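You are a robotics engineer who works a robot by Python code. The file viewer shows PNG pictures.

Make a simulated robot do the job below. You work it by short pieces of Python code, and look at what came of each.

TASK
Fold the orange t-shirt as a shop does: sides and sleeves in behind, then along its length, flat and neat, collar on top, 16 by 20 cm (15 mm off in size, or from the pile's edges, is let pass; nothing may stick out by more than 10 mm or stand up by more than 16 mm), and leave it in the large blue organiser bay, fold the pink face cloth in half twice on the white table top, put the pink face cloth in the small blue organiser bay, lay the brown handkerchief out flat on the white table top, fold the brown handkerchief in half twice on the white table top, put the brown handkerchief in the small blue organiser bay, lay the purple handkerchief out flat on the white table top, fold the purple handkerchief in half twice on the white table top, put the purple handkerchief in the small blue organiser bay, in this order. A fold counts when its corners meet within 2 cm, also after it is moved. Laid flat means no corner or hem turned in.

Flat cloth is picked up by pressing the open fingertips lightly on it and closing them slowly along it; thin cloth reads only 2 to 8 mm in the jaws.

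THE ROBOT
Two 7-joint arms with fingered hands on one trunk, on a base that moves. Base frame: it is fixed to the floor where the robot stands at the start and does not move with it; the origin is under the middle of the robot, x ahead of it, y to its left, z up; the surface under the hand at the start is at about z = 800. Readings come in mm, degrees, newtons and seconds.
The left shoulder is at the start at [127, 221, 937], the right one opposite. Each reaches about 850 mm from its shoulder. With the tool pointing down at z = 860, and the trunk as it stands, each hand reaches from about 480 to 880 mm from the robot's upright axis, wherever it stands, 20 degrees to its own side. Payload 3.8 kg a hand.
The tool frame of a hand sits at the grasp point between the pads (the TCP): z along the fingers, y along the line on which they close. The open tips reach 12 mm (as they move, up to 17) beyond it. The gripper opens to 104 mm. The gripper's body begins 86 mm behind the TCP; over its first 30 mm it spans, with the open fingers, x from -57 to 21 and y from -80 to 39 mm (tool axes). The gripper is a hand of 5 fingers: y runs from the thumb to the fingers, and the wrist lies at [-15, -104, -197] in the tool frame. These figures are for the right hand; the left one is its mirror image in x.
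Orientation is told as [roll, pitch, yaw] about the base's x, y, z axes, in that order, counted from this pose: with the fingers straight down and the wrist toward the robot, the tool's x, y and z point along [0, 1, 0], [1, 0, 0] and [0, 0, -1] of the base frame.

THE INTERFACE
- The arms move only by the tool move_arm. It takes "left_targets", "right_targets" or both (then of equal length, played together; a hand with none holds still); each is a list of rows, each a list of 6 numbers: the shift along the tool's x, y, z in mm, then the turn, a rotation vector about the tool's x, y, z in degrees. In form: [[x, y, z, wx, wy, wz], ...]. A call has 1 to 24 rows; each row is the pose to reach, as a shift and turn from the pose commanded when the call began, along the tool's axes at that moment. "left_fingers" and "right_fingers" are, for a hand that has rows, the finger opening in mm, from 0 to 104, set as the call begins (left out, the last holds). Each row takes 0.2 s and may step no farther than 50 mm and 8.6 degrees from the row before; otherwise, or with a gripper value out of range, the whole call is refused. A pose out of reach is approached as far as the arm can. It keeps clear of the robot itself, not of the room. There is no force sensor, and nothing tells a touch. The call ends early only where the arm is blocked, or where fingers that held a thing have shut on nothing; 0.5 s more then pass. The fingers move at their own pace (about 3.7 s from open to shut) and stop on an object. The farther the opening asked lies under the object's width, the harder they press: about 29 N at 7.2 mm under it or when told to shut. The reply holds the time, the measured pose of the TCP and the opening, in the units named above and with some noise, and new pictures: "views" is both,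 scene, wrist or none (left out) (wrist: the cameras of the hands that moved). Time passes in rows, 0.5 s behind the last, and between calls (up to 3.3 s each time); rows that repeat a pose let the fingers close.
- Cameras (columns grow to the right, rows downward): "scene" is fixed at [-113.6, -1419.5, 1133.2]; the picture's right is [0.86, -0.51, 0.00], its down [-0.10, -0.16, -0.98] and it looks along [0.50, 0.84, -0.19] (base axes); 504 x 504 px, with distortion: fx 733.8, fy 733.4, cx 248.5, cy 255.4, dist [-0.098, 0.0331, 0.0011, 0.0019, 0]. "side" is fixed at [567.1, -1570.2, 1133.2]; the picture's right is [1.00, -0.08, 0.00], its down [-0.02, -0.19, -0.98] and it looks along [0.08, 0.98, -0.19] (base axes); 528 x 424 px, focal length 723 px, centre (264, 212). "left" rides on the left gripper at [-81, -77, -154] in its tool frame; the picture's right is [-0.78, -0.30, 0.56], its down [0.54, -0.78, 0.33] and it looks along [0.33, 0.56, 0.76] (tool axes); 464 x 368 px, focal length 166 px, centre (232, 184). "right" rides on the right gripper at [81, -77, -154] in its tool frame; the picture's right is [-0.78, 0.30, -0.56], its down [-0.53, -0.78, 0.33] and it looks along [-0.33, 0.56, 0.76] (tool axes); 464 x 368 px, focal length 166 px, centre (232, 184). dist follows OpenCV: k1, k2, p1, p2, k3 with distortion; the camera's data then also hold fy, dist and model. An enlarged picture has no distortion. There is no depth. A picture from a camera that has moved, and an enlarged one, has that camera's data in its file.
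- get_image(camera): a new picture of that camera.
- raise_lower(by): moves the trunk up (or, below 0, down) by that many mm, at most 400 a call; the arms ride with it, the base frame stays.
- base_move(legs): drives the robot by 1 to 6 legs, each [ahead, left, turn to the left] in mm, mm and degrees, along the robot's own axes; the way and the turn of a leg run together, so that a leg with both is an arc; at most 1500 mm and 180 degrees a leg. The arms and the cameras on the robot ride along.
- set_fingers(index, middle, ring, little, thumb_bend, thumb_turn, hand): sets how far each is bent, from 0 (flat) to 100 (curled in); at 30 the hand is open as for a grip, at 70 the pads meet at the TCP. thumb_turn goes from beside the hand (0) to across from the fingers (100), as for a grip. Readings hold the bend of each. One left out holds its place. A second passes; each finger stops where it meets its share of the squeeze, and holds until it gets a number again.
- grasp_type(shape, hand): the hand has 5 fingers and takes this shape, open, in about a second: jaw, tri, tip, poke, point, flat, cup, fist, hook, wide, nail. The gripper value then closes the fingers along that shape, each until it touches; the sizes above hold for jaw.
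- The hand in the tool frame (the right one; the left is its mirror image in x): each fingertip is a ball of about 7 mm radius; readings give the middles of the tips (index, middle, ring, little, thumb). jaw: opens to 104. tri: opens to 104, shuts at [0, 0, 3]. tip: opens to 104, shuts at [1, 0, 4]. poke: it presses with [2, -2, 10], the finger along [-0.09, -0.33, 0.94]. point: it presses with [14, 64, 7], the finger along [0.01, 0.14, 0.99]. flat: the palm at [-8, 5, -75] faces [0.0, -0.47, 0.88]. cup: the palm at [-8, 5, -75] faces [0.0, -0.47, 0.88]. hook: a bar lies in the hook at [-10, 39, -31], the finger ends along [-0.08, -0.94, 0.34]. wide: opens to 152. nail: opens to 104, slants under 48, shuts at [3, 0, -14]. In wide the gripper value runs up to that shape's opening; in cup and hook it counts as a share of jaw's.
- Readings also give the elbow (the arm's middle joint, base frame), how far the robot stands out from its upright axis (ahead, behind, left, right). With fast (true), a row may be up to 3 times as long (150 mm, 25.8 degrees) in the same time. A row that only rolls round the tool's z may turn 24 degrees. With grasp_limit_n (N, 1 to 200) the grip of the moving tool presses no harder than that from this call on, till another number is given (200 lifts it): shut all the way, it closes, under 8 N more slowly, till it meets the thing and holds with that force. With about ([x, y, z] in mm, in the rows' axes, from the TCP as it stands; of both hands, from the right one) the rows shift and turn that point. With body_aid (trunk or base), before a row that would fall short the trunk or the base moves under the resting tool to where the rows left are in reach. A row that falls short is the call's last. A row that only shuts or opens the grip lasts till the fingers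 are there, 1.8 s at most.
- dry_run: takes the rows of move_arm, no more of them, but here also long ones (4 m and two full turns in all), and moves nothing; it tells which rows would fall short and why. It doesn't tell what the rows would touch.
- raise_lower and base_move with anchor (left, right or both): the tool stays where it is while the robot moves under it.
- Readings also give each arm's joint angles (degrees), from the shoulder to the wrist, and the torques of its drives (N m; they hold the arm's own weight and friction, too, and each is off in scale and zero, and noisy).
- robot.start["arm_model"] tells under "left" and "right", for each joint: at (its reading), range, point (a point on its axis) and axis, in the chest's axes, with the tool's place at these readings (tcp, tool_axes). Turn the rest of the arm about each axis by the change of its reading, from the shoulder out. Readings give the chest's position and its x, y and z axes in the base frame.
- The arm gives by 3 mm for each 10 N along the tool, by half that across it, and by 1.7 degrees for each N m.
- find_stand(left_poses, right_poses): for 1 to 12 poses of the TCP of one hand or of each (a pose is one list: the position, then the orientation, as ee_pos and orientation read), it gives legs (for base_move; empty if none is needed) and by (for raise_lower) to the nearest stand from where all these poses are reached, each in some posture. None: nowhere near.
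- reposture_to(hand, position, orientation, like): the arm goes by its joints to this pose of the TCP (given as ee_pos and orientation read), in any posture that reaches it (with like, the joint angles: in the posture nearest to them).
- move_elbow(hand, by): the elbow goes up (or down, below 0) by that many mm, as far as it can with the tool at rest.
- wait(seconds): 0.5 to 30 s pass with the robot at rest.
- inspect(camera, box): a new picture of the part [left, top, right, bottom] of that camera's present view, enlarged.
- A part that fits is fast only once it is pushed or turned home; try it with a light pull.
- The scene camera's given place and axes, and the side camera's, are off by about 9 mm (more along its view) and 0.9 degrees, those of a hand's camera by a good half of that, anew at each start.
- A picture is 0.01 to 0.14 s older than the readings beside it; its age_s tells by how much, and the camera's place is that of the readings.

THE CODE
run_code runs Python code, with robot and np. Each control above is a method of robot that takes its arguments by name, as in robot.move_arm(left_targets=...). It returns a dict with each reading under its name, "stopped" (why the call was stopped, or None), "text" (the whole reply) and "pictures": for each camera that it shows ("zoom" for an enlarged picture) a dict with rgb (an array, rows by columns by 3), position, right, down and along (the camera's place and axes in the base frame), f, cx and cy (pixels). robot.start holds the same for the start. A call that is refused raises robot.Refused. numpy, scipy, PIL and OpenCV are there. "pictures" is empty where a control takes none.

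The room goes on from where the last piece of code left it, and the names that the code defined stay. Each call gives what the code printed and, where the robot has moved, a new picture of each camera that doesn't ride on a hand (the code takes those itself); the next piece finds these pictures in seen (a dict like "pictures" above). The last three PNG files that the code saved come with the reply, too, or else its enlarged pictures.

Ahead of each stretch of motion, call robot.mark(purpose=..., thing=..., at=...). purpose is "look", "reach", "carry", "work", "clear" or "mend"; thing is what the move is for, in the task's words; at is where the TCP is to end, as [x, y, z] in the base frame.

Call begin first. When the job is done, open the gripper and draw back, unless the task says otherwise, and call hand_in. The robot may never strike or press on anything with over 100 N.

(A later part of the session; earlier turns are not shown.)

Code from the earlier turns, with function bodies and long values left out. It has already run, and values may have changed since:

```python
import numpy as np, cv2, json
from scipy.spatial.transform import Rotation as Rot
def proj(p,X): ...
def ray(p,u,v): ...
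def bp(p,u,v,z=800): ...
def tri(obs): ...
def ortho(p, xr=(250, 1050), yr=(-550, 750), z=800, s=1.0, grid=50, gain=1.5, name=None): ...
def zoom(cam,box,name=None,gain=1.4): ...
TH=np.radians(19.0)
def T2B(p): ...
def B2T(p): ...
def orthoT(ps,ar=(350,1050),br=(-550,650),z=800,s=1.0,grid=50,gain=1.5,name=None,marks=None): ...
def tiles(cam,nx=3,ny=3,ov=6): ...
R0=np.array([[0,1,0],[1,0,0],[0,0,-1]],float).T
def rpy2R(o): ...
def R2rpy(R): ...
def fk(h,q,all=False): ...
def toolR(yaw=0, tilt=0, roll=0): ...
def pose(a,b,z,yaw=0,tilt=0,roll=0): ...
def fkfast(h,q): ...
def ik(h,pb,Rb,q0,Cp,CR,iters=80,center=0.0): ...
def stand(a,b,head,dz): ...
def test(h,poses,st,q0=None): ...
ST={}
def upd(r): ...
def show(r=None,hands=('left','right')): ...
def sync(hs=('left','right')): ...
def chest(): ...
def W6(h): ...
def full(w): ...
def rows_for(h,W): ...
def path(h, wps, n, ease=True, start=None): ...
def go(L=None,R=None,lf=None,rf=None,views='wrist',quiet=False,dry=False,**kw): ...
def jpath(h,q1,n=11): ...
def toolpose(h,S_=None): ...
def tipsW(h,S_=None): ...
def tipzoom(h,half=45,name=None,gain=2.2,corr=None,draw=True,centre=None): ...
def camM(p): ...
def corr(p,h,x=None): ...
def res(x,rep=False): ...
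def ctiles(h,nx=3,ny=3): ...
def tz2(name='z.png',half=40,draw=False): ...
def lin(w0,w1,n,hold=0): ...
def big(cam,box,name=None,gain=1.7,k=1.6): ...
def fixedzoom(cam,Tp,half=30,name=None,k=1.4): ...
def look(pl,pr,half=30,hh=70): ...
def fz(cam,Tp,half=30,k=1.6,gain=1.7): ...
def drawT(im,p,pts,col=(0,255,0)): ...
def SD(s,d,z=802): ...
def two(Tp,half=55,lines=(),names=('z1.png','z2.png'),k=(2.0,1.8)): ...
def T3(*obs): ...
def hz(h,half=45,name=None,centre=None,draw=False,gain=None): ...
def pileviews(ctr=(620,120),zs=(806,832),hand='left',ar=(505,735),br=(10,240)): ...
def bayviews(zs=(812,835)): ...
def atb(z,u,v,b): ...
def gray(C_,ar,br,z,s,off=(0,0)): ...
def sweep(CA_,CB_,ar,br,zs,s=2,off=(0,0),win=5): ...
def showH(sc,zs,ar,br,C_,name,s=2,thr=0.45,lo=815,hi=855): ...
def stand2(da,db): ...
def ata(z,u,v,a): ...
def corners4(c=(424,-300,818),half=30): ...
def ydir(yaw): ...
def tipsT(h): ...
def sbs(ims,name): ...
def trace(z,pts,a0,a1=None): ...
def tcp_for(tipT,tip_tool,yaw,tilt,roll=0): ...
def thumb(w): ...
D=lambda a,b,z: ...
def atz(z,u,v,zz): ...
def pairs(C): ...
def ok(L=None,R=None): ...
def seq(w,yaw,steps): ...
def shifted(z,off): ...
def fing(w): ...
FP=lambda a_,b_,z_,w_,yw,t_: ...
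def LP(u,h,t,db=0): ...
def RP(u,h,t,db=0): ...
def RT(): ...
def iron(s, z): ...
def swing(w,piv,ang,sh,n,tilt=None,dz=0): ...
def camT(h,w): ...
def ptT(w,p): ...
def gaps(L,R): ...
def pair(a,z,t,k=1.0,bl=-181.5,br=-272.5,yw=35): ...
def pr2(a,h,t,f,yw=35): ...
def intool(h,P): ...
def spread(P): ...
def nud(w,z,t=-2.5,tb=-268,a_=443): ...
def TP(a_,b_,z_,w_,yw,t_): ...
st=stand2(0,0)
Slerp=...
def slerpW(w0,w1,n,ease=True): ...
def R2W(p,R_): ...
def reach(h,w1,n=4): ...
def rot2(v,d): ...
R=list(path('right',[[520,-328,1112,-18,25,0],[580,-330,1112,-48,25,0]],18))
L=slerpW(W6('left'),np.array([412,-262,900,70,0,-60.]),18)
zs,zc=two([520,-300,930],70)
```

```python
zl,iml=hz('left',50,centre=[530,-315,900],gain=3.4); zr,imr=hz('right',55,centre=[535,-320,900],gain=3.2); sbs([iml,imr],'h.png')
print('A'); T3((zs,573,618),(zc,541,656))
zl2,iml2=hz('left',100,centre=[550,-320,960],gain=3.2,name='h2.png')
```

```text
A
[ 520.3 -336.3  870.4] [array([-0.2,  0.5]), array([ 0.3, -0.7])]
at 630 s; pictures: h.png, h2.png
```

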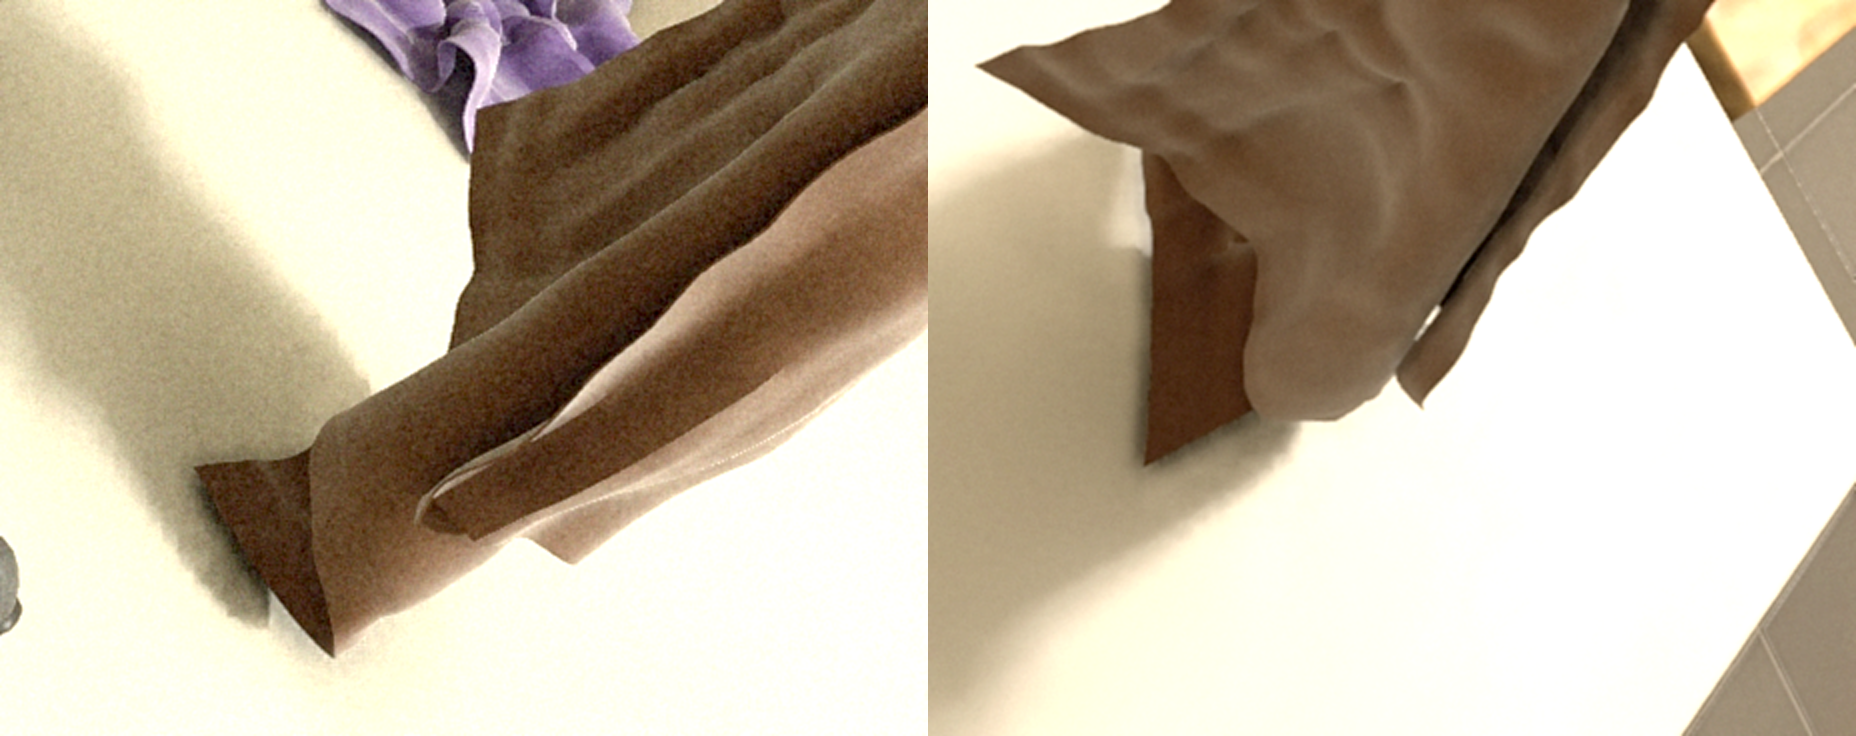

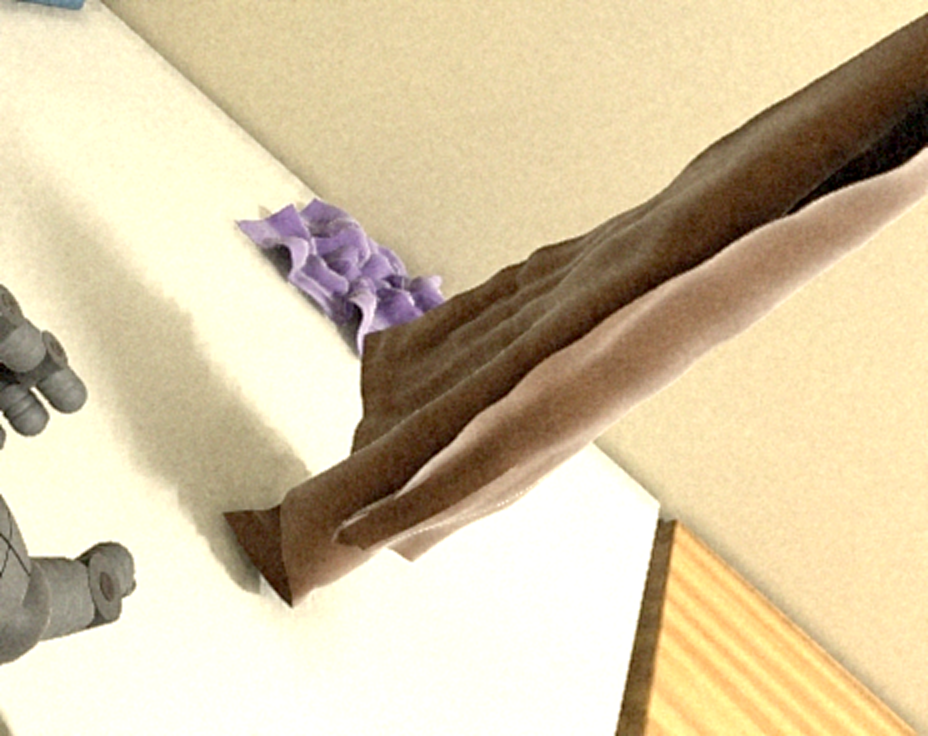

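```python
zrs=shifted(zr,[-8,-5.5,-6])
print('C'); Cc=T3((zl,478/2,108/2),(zrs,(977-928)/2,66/2))
print('B'); T3((zl,195/2,466/2),(zrs,(1145-928)/2,465/2))
print('A'); T3((zl,473/2,540/2),(zrs,(1423-928)/2,408/2))
# epipolar matches along the two edges at C
def epi(zA,pA,zB,poly):
    best=None
    for i in range(len(poly)-1):
        for t in np.linspace(0,1,40):
            p=np.array(poly[i])*(1-t)+np.array(poly[i+1])*t
            X,e_=tri(((zA,pA[0],pA[1]),(zB,p[0],p[1]))); er=sum(np.linalg.norm(k) for k in e_)
            if best is None or er<best[0]: best=(er,B2T(X))
    return np.round(best[1],1),round(best[0],1)
low=[((u-928)/2,v/2) for u,v in [(977,66),(1085,130),(1170,160),(1255,240),(1245,370),(1255,410)]]
up=[((u-928)/2,v/2) for u,v in [(977,66),(1020,45),(1065,42),(1160,12),(1172,0)]]
for p in [(470,170),(475,270),(452,345),(312,450)]: print('low',epi(zl,(p[0]/2,p[1]/2),zrs,low))
for p in [(540,88),(600,65),(680,28)]: print('up',epi(zl,(p[0]/2,p[1]/2),zrs,up))
```

```text
C
[ 657.  -266.6  884.9] [array([-2.1, -0.8]), array([ 2.7, -1.9])]
B
[ 559.6 -296.3  799.2] [array([-0.1, -0. ]), array([-0.,  0.])]
A
[ 530.3 -337.3  872.8] [array([-13.4,  -6.9]), array([ 9.4, -9.4])]
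low (array([ 634.9, -280.5,  881. ]), np.float64(0.1))
low (array([ 608.9, -301.6,  875.2]), np.float64(0.1))
low (array([ 594. , -312.3,  864. ]), np.float64(0.1))
low (array([ 557.7, -310.9,  836.2]), np.float64(0.1))
up (array([ 648.3, -275.6,  905.6]), np.float64(0.2))
up (array([ 641.8, -281.7,  923.4]), np.float64(0.4))
up (array([ 637.3, -286.1,  943.4]), np.float64(8.0))
at 630 s; pictures: none, as the robot has not moved
```

```python
G=np.array(tcp_for([644,-277,895],[-2,0,4],-8,0,-72)); zv=B2T(toolR(*G[3:])[:,2]); print(np.round(G,1),np.round(zv,2))
pre=G.copy(); pre[:3]-=zv*34
robot.mark(purpose='reach',thing='brown handkerchief',at=list(T2B(G[:3])))
L=list(path('left',[[520,-205,915,35,0,-66],[615,-215,912,2,0,-71],pre],17))
print(ok(L,None)); print(reach('left',G))
```

```text
[ 644.6 -272.6  894.3   -8.     0.   -72. ] [-0.13 -0.94 -0.31]
(True, 'every row is in reach\nleft fingertips at the last pose, as now bent (base frame): [[721.0, -17.0, 910.0], [720.0, -12.0, 894.0], [720.0, -3.0, 879.0], [718.0, 1')
(array([ 101.18581137,   15.06599212, -135.66517223,   39.68524787,
         46.19265638,   43.72529681,  144.05837796]), np.float64(0.017523993646531136), np.float64(0.003799034066019078), array([ 272.08692117,  -14.41031784, 1075.56405131]))
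at 630 s; pictures: scene, side
```

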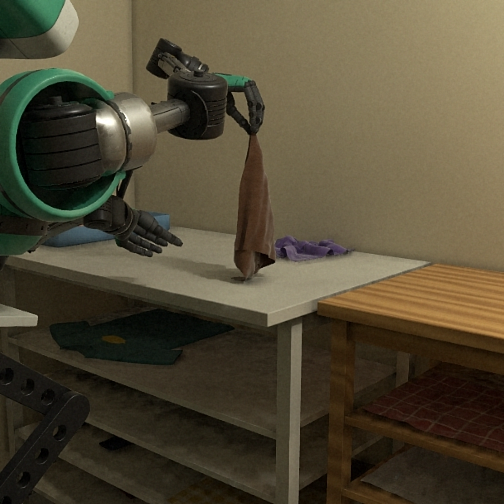

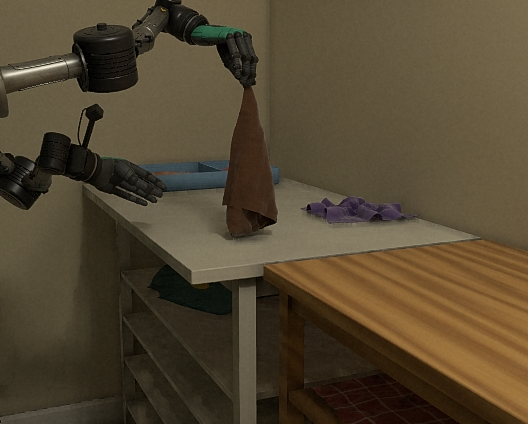

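```python
r=go(L,None,dry=True)
q=ST['left_joint angles']
for w in L[3::3]+[G]:
    q,ep,er,pts=ik('left',T2B(w[:3]),toolR(*w[3:]),q,*st); print(np.round(q),np.round(B2T(pts[3])),np.round(B2T(pts[5])))
```

```text
every row is in reach
left fingertips at the last pose, as now bent (base frame): [[721.0, -17.0, 910.0], [720.0, -12.0, 894.0], [720.0, -3.0, 879.0], [718.0, 13.0, 868.0], [663.0, -26.0, 904.0]]
[ 52.  39. -66. 130. -13. -90. 147.] [152.  94. 923.] [ 245. -216.  987.]
[ 54.  52. -61. 124.  -0. -58. 144.] [130. 145. 963.] [ 303. -135.  984.]
[ 66.  54. -68. 106.  21. -24. 128.] [146. 150. 995.] [389. -71. 974.]
[ 107.   41. -123.   78.   49.   18.  125.] [ 221.  102. 1107.] [487. -31. 964.]
[ 105.   22. -134.   48.   44.   42.  143.] [ 263.   22. 1094.] [557. -32. 954.]
[ 101.   16. -134.   40.   44.   43.  145.] [ 272.  -13. 1074.] [568. -68. 941.]
at 630 s; pictures: scene, side
```

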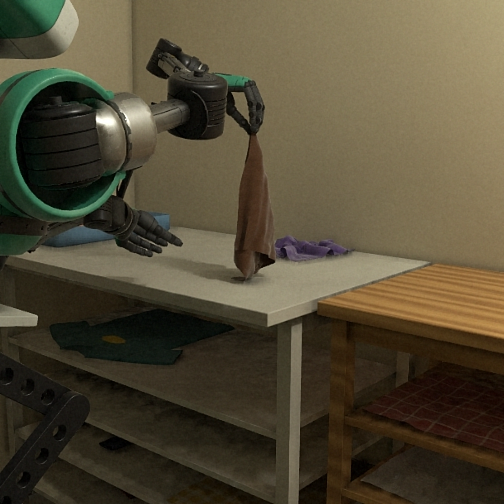

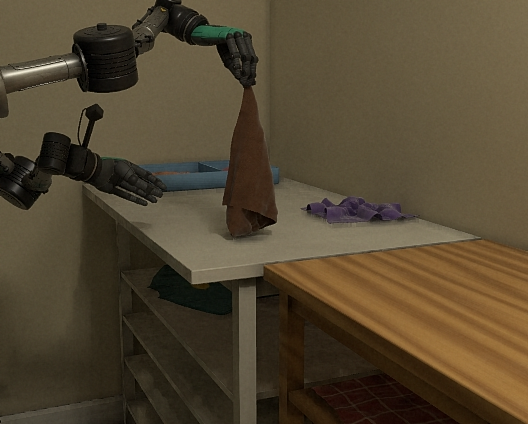

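```python
r=go(L,None,views=None)
zl,iml=hz('left',60,gain=3.2); zr,imr=hz('right',40,centre=[640,-265,890],gain=3.0); sbs([iml,imr],'h.png')
zs,zc=two([630,-270,900],45)
```

```text
t 633.5 base [19.5, -305.4, 19.4] chest [46.6, -294.6, 1105.5] 11.4
left T [ 648.2 -241.8  905.2] rpyT [-72.   -0.2  -8.1] w 44.5 q [100, 19, -130, 39, 38, 46, 148] elb [ 268.    3. 1074.]
    left meas-cmd [-0.9 -1.2  0.4] tips [[-5.6, 28.5, 4.0], [11.8, 29.3, 4.1], [28.3, 30.4, -0.1], [0.0, -30.2, 2.9]] tq [13.5, 0.3, 6.17, -3.01, 1.23, 0.25, -0.07]
at 633 s; pictures: scene, side, h.png, z1.png, z2.png
```

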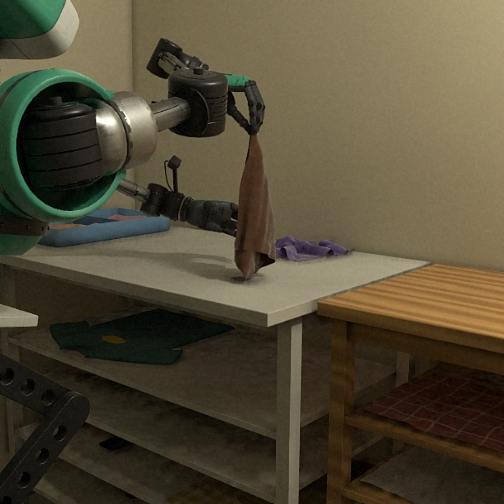

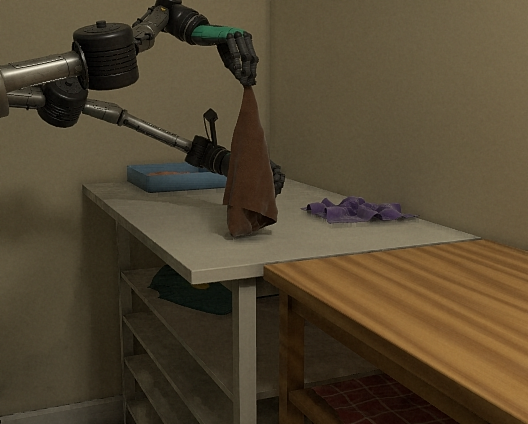

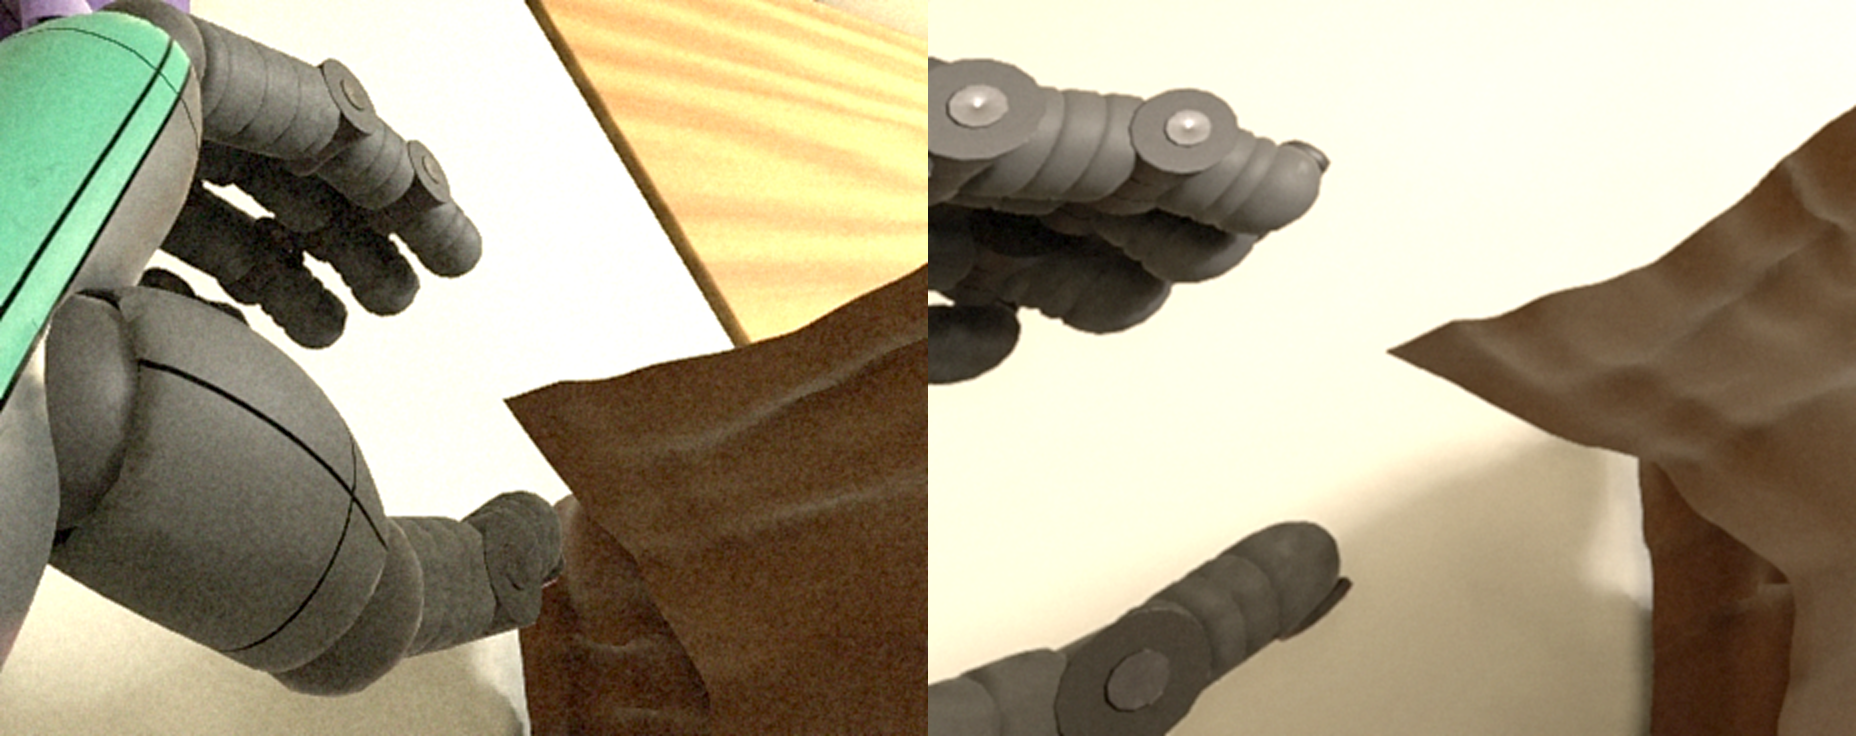

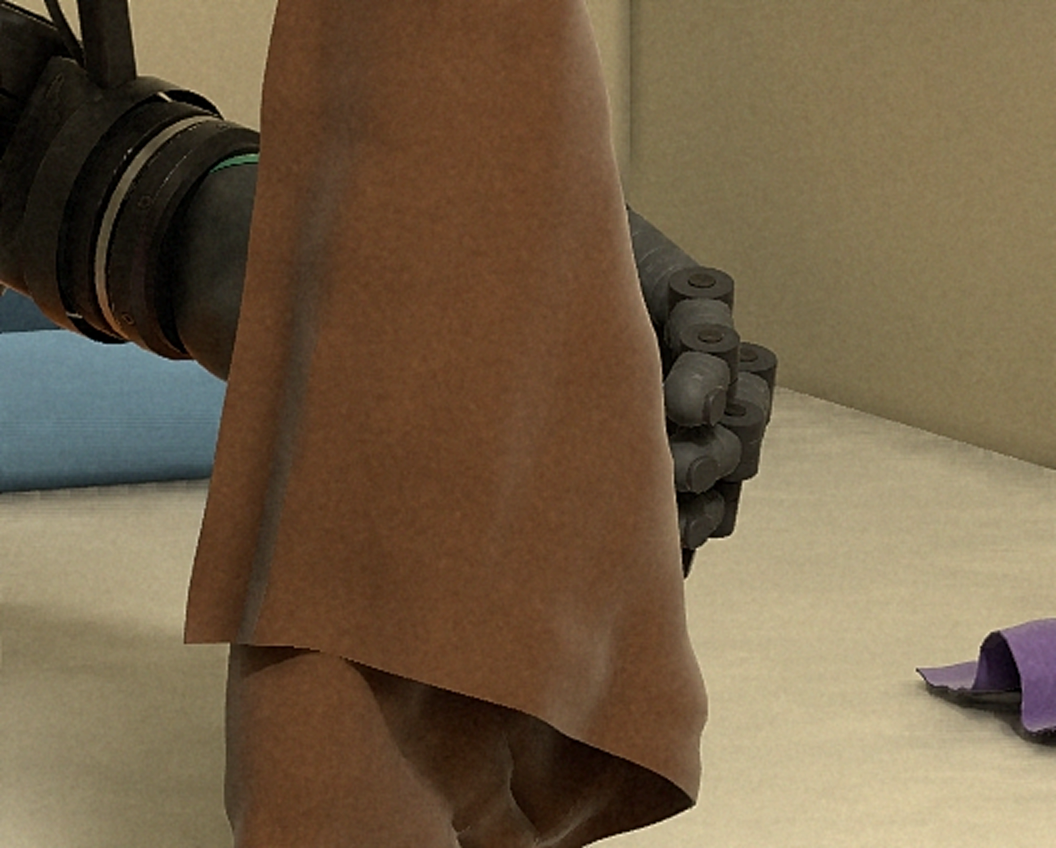

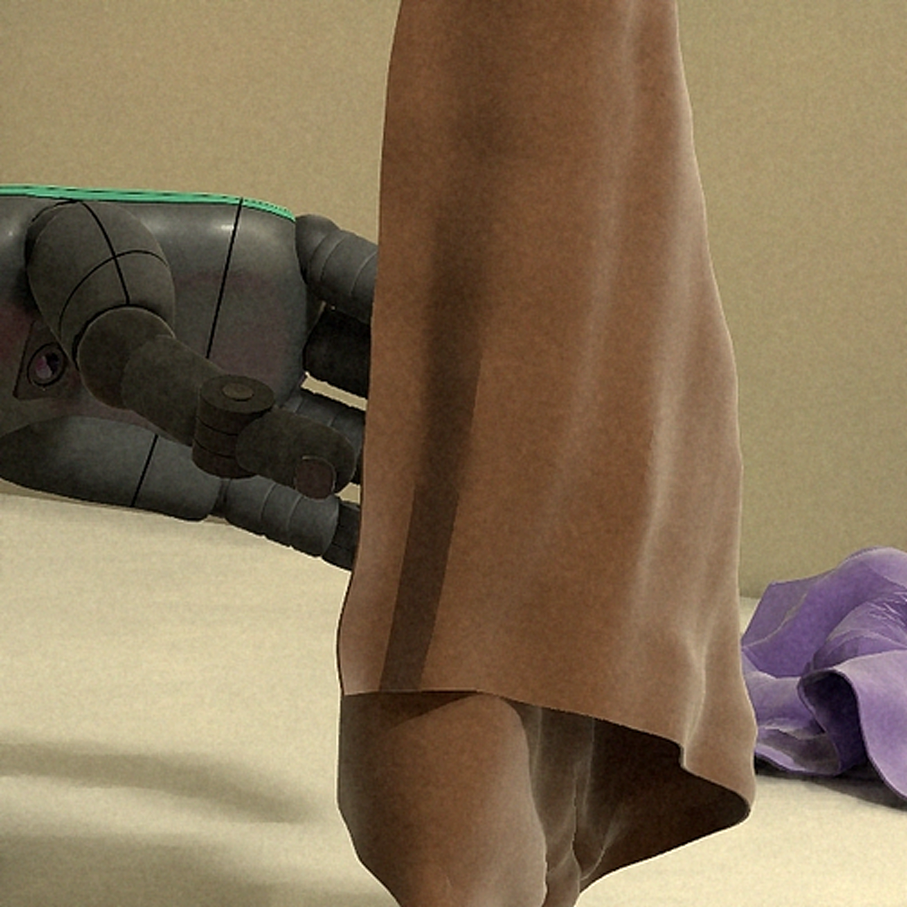

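```python
zrs=shifted(zr,[-8,-5.5,-6])
print('C'); Cc=T3((zl,503/2,400/2),(zrs,(1386-928)/2,351/2)); 
print('index'); I=T3((zl,452/2,247/2),(zrs,(1275-928)/2,188/2)); print('thumb'); Th=T3((zl,522/2,530/2),(zrs,(1297-928)/2,563/2))
tp=tipsT('left'); print(np.round(tp[[0,4]],1)); dlt=(tp[0]-I+tp[4]-Th)/2; print(dlt)
Cc2=Cc+dlt; print(Cc2,intool('left',Cc2))
low=[((u-928)/2,v/2) for u,v in [(1386,351),(1490,408),(1580,443),(1660,465),(1785,575)]]
up=[((u-928)/2,v/2) for u,v in [(1386,351),(1450,321),(1490,318),(1650,265),(1760,180)]]
for p in [(560,475),(620,540)]: e1=epi(zl,(p[0]/2,p[1]/2),zrs,low); print('low',e1,intool('left',e1[0]+dlt))
for p in [(560,381),(650,365),(750,343)]: e1=epi(zl,(p[0]/2,p[1]/2),zrs,up); print('up',e1,intool('left',e1[0]+dlt))
```

```text
C
[ 649.1 -258.   898.5] [array([-3., -8.]), array([3.9, 9.3])]
index
[ 676.8 -248.3  912.4] [array([-4.1, -8.9]), array([6.7, 9.8])]
thumb
[ 621.8 -238.4  907.3] [array([-2.6, -8.5]), array([2.3, 9.7])]
[[ 675.6 -251.3  909.4]
 [ 617.9 -240.3  904.2]]
[-2.53853016 -2.47774535 -3.094898  ]
[ 646.53775277 -260.52154729  895.40979432] [ 3.5  1.  20.9]
low (array([ 632.4, -278.5,  885. ]), np.float64(0.3)) [  9.3 -12.7  46.5]
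low (array([ 617.4, -295.8,  877.4]), np.float64(0.1)) [ 10.6 -25.1  67.2]
up (array([ 654.3, -296.3,  882.7]), np.float64(0.1)) [ 7.1 11.5 61.1]
up (array([ 644.7, -293. ,  909.3]), np.float64(7.2)) [-17.6   1.6  51. ]
up (array([ 634.7, -281.3,  938.9]), np.float64(16.6)) [-42.7  -9.8  32.2]
at 633 s; pictures: none, as the robot has not moved
```

```python
def fitoff(z,obs):
    # obs: list of (Tpoint,u,v); returns shifted camera whose rays hit the points (least change)
    A=[];b_=[]
    for P_,u,v in obs:
        d=B2T(ray(z,u,v)); d/=np.linalg.norm(d); M=np.eye(3)-np.outer(d,d); A.append(M); b_.append(M@(np.array(P_)-B2T(z['position'])))
    A.append(np.eye(3)*0.15); b_.append(np.zeros(3))
    o=np.linalg.lstsq(np.vstack(A),np.concatenate(b_),rcond=None)[0]; return shifted(z,-o),np.round(o,1)
zrs,o=fitoff(shifted(zr,[-8,-5.5,-6]),[(tp[0],(1275-928)/2,188/2),(tp[4],(1297-928)/2,563/2)]); print(o)
zls,o=fitoff(zl,[(tp[0],452/2,247/2),(tp[4],522/2,530/2)]); print(o)
Cc=T3((zls,503/2,400/2),(zrs,(1386-928)/2,351/2)); print(intool('left',Cc))
for p in [(560,475),(620,540)]: e1=epi(zls,(p[0]/2,p[1]/2),zrs,low); print('low',e1,intool('left',e1[0]))
for p in [(560,381),(650,365),(750,343)]: e1=epi(zls,(p[0]/2,p[1]/2),zrs,up); print('up',e1,intool('left',e1[0]))
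```

```text
[-7.5 -1.6  1.9]
[-2.   4.5  3.6]
[ 646.5 -260.9  895.1] [array([-0.1, -0.2]), array([0.1, 0.4])]
[ 3.7  1.  21.4]
low (array([ 630.6, -274.9,  887.9]), np.float64(0.2)) [  5.5 -12.8  38.9]
low (array([ 615.5, -292.3,  880.1]), np.float64(0.1)) [  6.9 -25.3  59.7]
up (array([ 644.1, -267.6,  905.4]), np.float64(0.1)) [-8.3 -0.4 24.8]
up (array([ 636.5, -271.4,  923.9]), np.float64(0.1)) [-27.4  -7.3  23.6]
up (array([ 630.5, -279.4,  940.6]), np.float64(0.2)) [-46.  -12.1  26.8]
at 633 s; pictures: none, as the robot has not moved
```

```python
w0=W6('left'); d=B2T(toolR(*w0[3:])@np.array([-7,-7,29.])); w1=w0+np.r_[d,0,0,0]
L=lin(w0,w1,5)
r=go(L,None,lf=22,views=None,quiet=True,grasp_limit_n=12)
r=go([w1]*6,None,lf=0,views=None,grasp_limit_n=7)
zl,iml=hz('left',40,gain=3.2); zr,imr=hz('right',35,centre=[635,-270,892],gain=3.0); sbs([iml,imr],'h.png')
```

```text
t 637.6 base [19.5, -305.4, 19.4] chest [46.5, -294.4, 1105.5] 11.4
left T [ 637.6 -269.4  902.4] rpyT [-72.   -0.3  -7.9] w 0.0 q [102, 20, -128, 46, 38, 40, 144] elb [ 267.    8. 1081.]
    left meas-cmd [-0.4 -0.3 -0.1] tips [[-6.0, 3.6, 4.7], [11.4, 1.4, 5.6], [27.8, 1.5, 1.0], [0.5, -8.9, 3.5]] tq [12.96, -0.13, 6.62, -2.56, 0.9, 0.34, -0.01]
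at 638 s; pictures: scene, side, h.png
```

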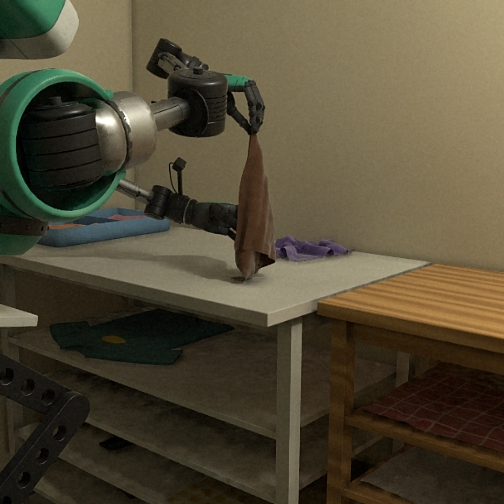

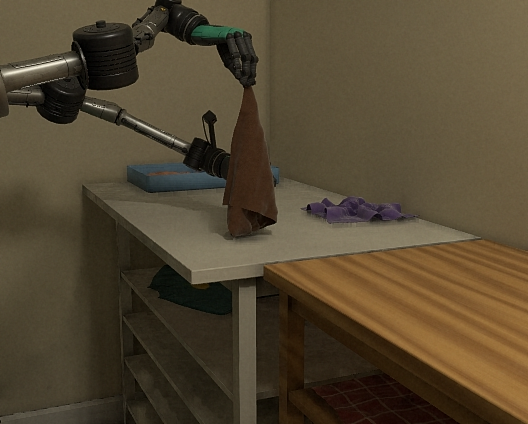

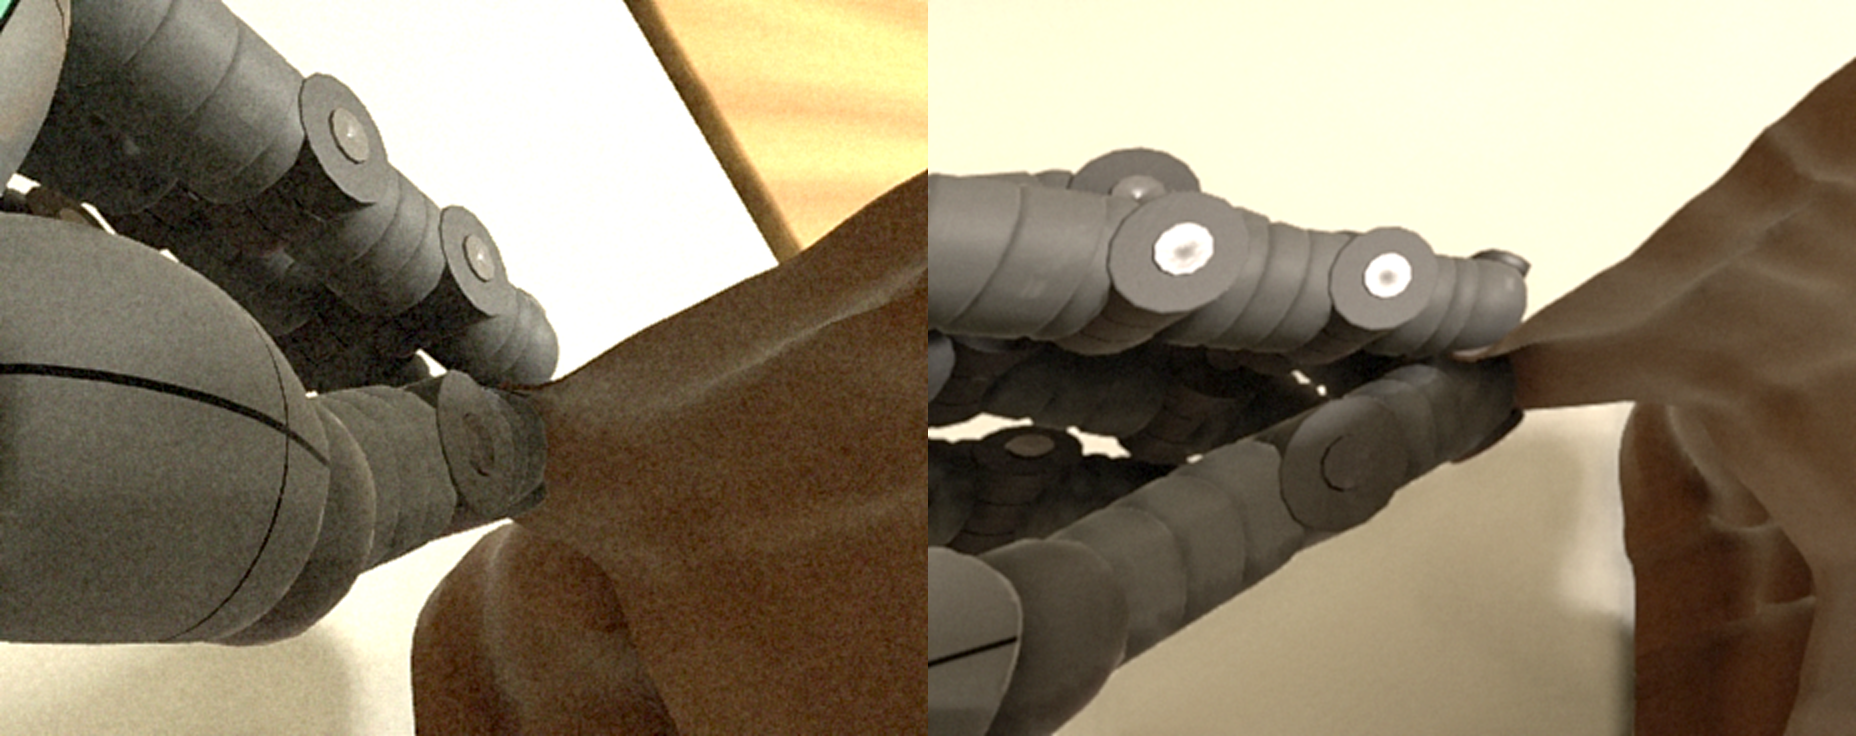

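```python
robot.mark(purpose='work',thing='brown handkerchief',at=list(T2B([412,-290,1065])))
l0=W6('left'); r0=W6('right'); l1=np.array([420,-180,1070,-7,25,0.]); r1=np.array([412,-400,1064,8,25,0.])
n=24; Lo=slerpW(l0,l1,n); Ro=slerpW(r0,r1,n)
m0=(l0[:3]+r0[:3])/2; m1=(l1[:3]+r1[:3])/2; d0=l0[:3]-r0[:3]; d1=l1[:3]-r1[:3]
L=[];R=[]
for i in range(n):
    t=(i+1)/n; t=0.5*t+0.5*(0.5-0.5*np.cos(np.pi*t))
    m=m0+(m1-m0)*t+np.array([0,0,30*np.sin(np.pi*t)]); d=d0*(1-t)+d1*t; ln=np.linalg.norm(d0)*(1-t)+np.linalg.norm(d1)*t-14*np.sin(np.pi*t); d=d/np.linalg.norm(d)*ln
    L.append(np.r_[m+d/2,Lo[i][3:]]); R.append(np.r_[m-d/2,Ro[i][3:]])
print(ok(L,R),gaps(L,R))
```

```text
(False, 'left hand would fall short: row 12, 13, 14, 15, 16, 17, 18, 19, 20, 21, 22, 23, 24 (row 12: joint 3, 7 at its end (1 is at the shoulder); short by 16.0 mm and 4') [193, 187, 181, 174, 167, 159, 151, 142, 134, 126, 119, 112, 107, 103, 99, 97, 96, 95, 95, 95, 95, 95, 95, 95]
at 638 s; pictures: scene, side
```

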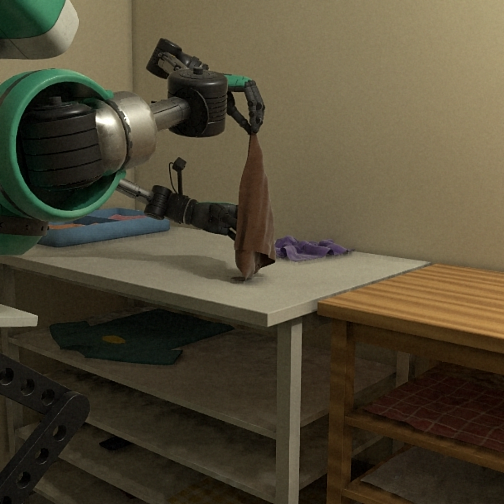

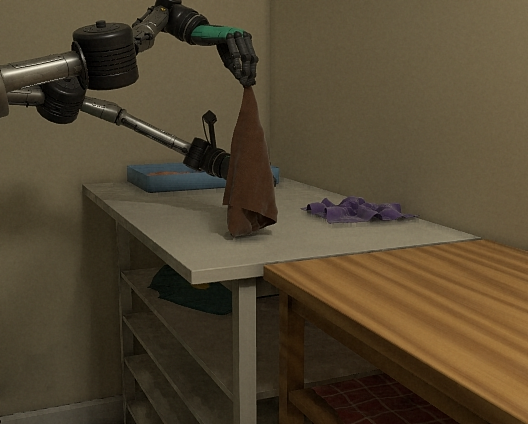

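```python
st=stand2(0,0); Cp,CR=st
q0=np.array(ST['left_joint angles'],float)
q1,ep,er,pts=ik('left',T2B(l1[:3]),toolR(*l1[3:]),[110,60,-95,130,45,-65,75],*st); print(np.round(q1),ep,er)
def fkW(h,q):
    p,R_,pts,axs=fkfast(h,q); return R2W(B2T(Cp+CR@p),CR@R_)
e0=l0-fkW('left',q0); print(np.round(e0,1))
L=[];R=[]
for i in range(n):
    t=(i+1)/n; t=0.5*t+0.5*(0.5-0.5*np.cos(np.pi*t))
    w=fkW('left',q0+(q1-q0)*t)+e0*(1-t); L.append(w)
    d=d0*(1-t)+d1*t; ln=np.linalg.norm(d0)*(1-t)+np.linalg.norm(d1)*t-14*np.sin(np.pi*t); d=d/np.linalg.norm(d)*ln
    R.append(np.r_[w[:3]-d,Ro[i][3:]])
for i in range(1,n,3): print(np.round(L[i]),np.round(R[i]))
print(ok(L,R),gaps(L,R))
```

```text
[121.  60. -87. 136.  52. -76.  74.] 0.000959614119074875 8.353068218745089e-05
[ 0.4  0.1 -0.8 -0.2 -0.3 -0. ]
[ 643. -270.  906.   -5.    2.  -71.] [ 586. -340. 1110.  -45.   25.    0.]
[ 648. -271.  918.    0.    4.  -67.] [ 593. -364. 1108.  -39.   25.    0.]
[ 642. -273.  939.    5.    8.  -62.] [ 592. -395. 1106.  -32.   25.    0.]
[ 618. -271.  968.    7.   11.  -53.] [ 576. -427. 1102.  -23.   25.   -0.]
[ 576. -262. 1002.    6.   16.  -41.] [ 544. -447. 1095.  -14.   25.   -0.]
[ 523. -242. 1032.    3.   20.  -28.] [ 500. -446. 1085.   -6.   25.   -0.]
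[ 471. -215. 1054.   -2.   23.  -14.] [ 456. -429. 1074.    1.   25.    0.]
[ 430. -187. 1067.   -6.   25.   -3.] [ 421. -407. 1066.    7.   25.   -0.]
(True, 'every row is in reach\nleft fingertips at the last pose, as now bent (base frame): [[461.0, -39.0, 1068.0], [456.0, -23.0, 1066.0], [450.0, -7.0, 1069.0], [443.0') [195, 192, 189, 184, 179, 173, 167, 159, 152, 144, 136, 129, 123, 118, 114, 111, 109, 106, 104, 102, 100, 99, 97, 95]
at 638 s; pictures: scene, side
```

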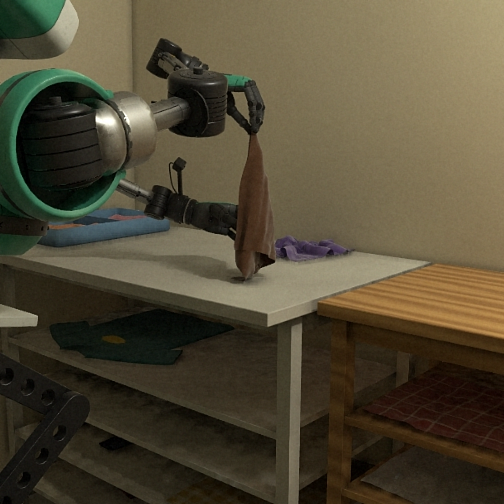

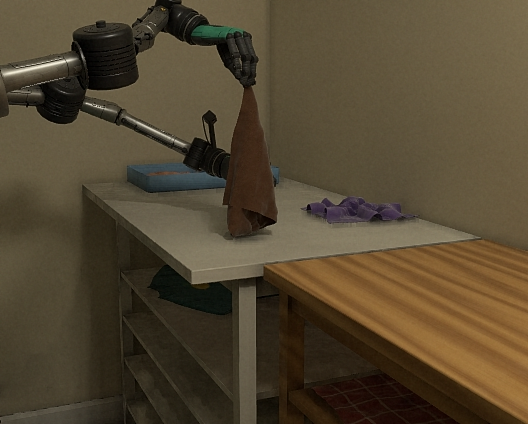

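```python
r=go(L,R,views=None)
zs,zc=two([415,-290,935],92)
zl,iml=hz('left',30,gain=3.4); zr,imr=hz('right',30,gain=3.2); sbs([iml,imr],'h.png')
```

```text
t 643.0 base [19.5, -305.4, 19.4] chest [46.5, -294.6, 1105.5] 11.4
left T [ 419.5 -180.5 1070.6] rpyT [  0.2 -25.2  -7.3] w 0.0 q [148, 57, -114, 136, 57, -65, 82] elb [ 117.  159. 1220.]
right T [ 411.  -399.4 1064.1] rpyT [  0.1 -24.9   8. ] w 0.0 q [96, 57, -62, 138, 47, -85, 68] elb [ 171. -744. 1094.]
    left meas-cmd [-0.5 -0.5  0.6] tips [[-7.7, 3.0, 3.6], [11.0, -0.1, 4.0], [27.8, 1.5, 1.0], [0.9, -7.1, 4.0]] tq [6.23, -2.74, 8.01, -2.88, -1.26, 0.17, 0.01]
    right meas-cmd [-1.   0.7  0.1] tips [[7.1, 1.7, 3.7], [-10.2, 1.0, 5.3], [-27.5, 0.7, -0.4], [-1.0, -8.4, 3.8]] tq [9.12, 1.6, 8.7, -2.16, -0.99, 0.55, 0.02]
at 645 s; pictures: scene, side, z1.png, z2.png, h.png
```

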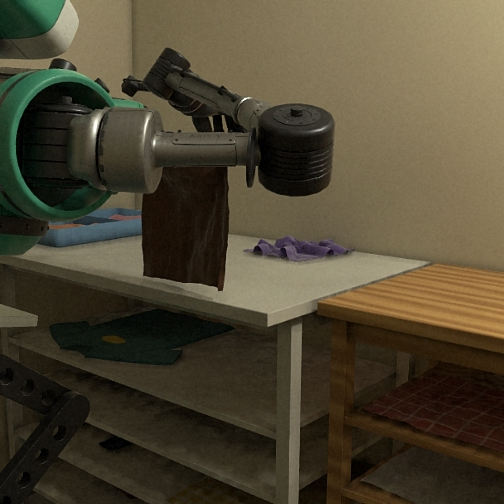

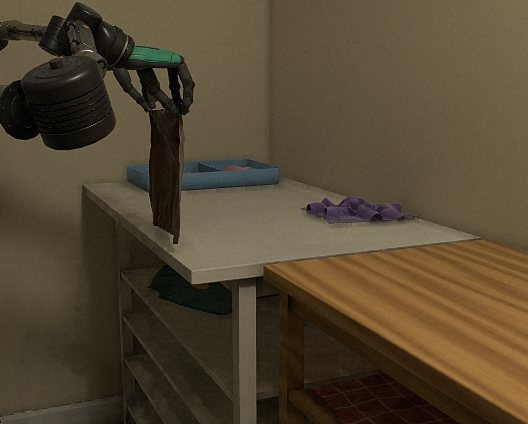

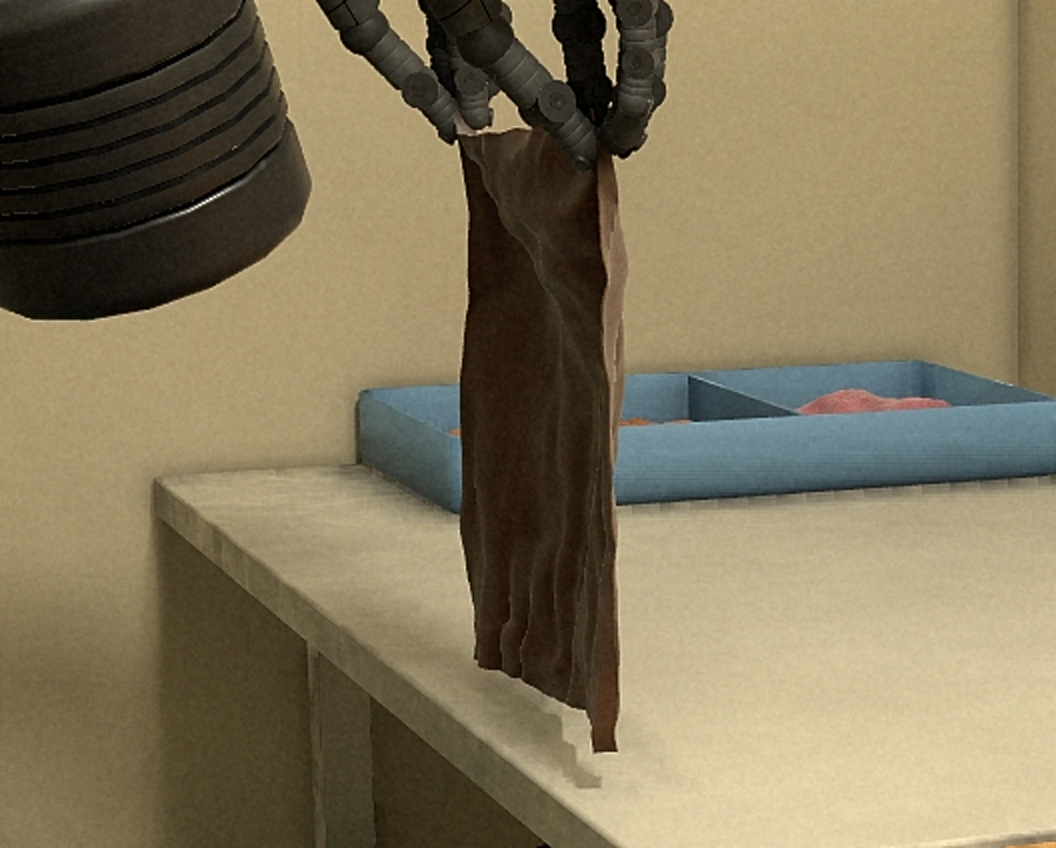

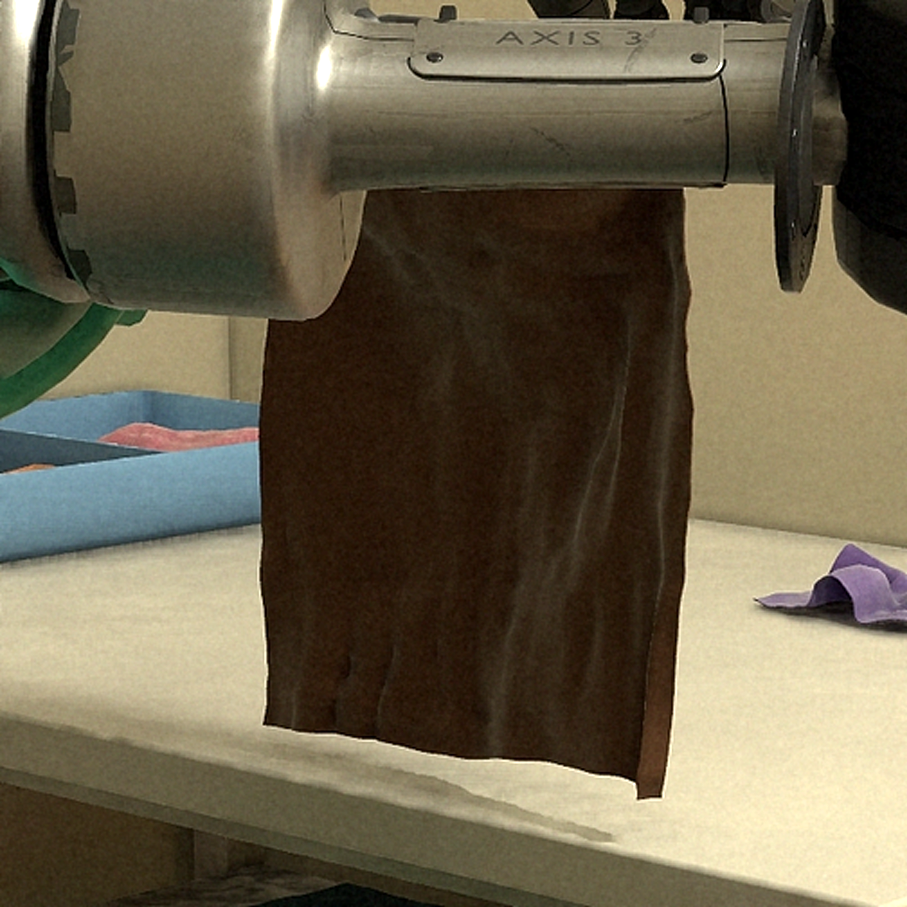

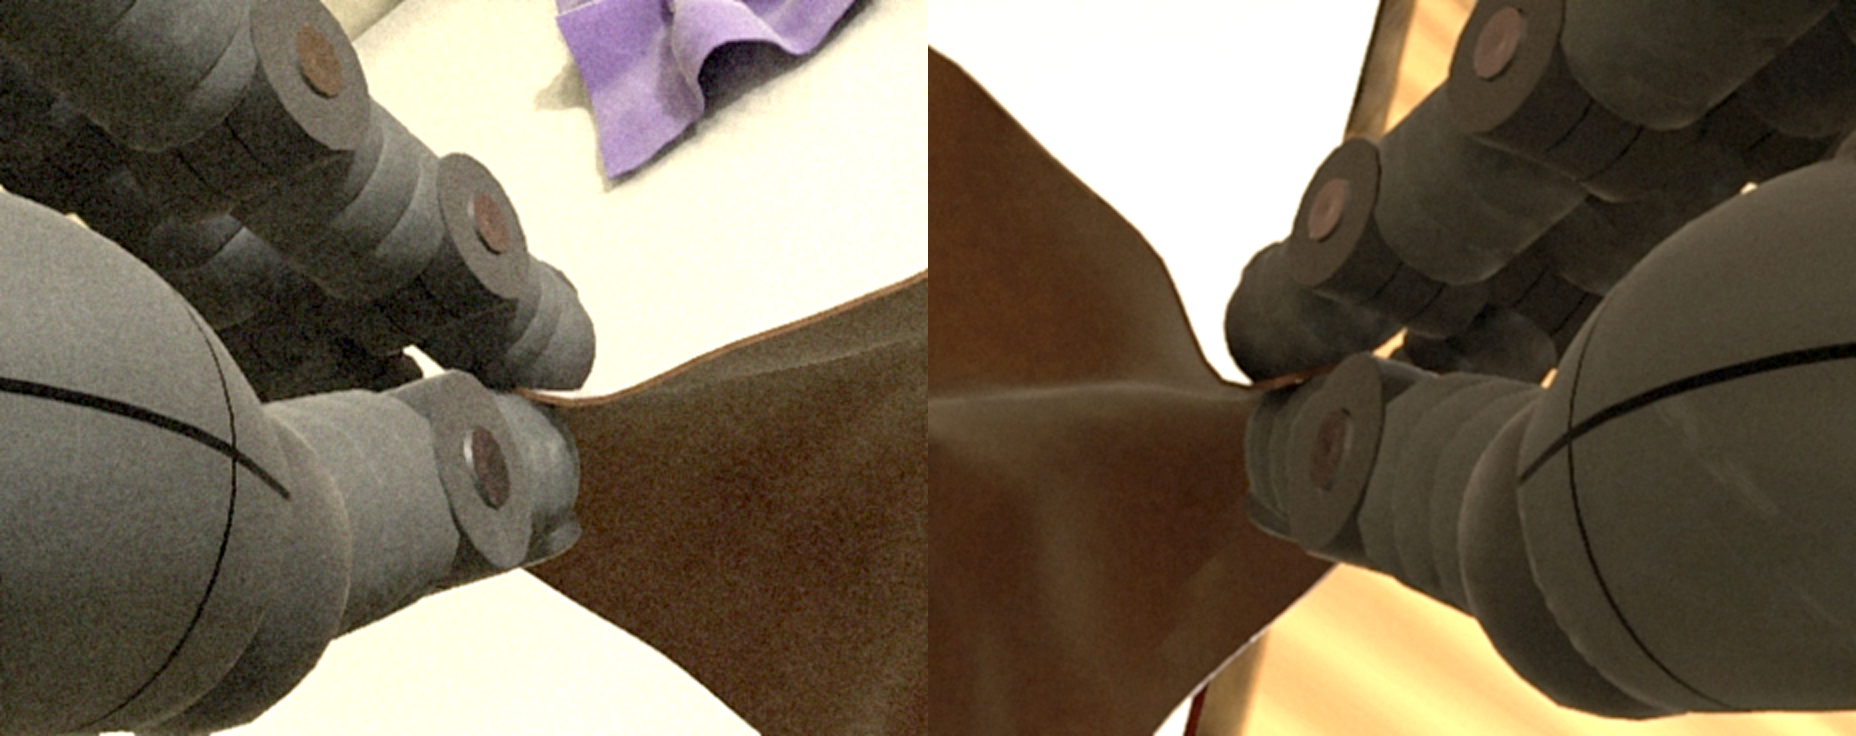

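```python
robot.mark(purpose='work',thing='brown handkerchief',at=list(T2B([615,-290,903])))
def pw(a,z,t,hw=115.5,bc=-290,yw=7): return [a+3,bc+hw,z+3,-yw,t,0],[a-3,bc-hw,z-3,yw,t,0]
PP=[pw(445,1044,24,113),pw(500,999,22),pw(560,949,19),pw(600,917,16),pw(617,903,14)]
L=path('left',[p[0] for p in PP],17); R=path('right',[p[1] for p in PP],17)
print(ok(L,R),min(gaps(L,R)))
r=go(L,R,views=None)
zs,zc=two([540,-290,840],75)
zl,iml=hz('left',70,gain=3.0); zr,imr=hz('right',70,gain=2.8); sbs([iml,imr],'h.png')
```

```text
(True, 'every row is in reach\nleft fingertips at the last pose, as now bent (base frame): [[648.0, 30.0, 903.0], [641.0, 47.0, 903.0], [637.0, 63.0, 906.0], [633.0, 77.') 96
t 648.8 base [19.5, -305.4, 19.4] chest [47.1, -294.0, 1103.4] 11.6
left T [ 620.3 -175.4  907.1] rpyT [ -0.1 -14.3  -7.1] w 0.0 q [122, 32, -122, 87, 58, -39, 71] elb [ 234.   64. 1171.]
right T [ 613.8 -405.2  900.6] rpyT [  0.1 -14.1   7.2] w 0.0 q [88, 38, -76, 89, 41, -59, 52] elb [ 233. -669. 1043.]
    left meas-cmd [ 0.3 -0.9  1.1] tips [[-7.7, 3.0, 3.6], [11.3, 1.1, 4.1], [27.8, 1.5, 1.0], [0.9, -7.1, 4.0]] tq [11.13, -0.27, 9.08, -2.14, -0.99, 0.13, 0.05]
    right meas-cmd [-0.2  0.3  0.6] tips [[7.1, 1.7, 3.7], [-10.2, 1.0, 5.3], [-27.5, 0.7, -0.4], [-1.0, -8.4, 3.8]] tq [14.04, 2.49, 10.48, 2.42, -0.84, 0.7, 0.14]
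at 649 s; pictures: scene, side, z1.png, z2.png, h.png
```

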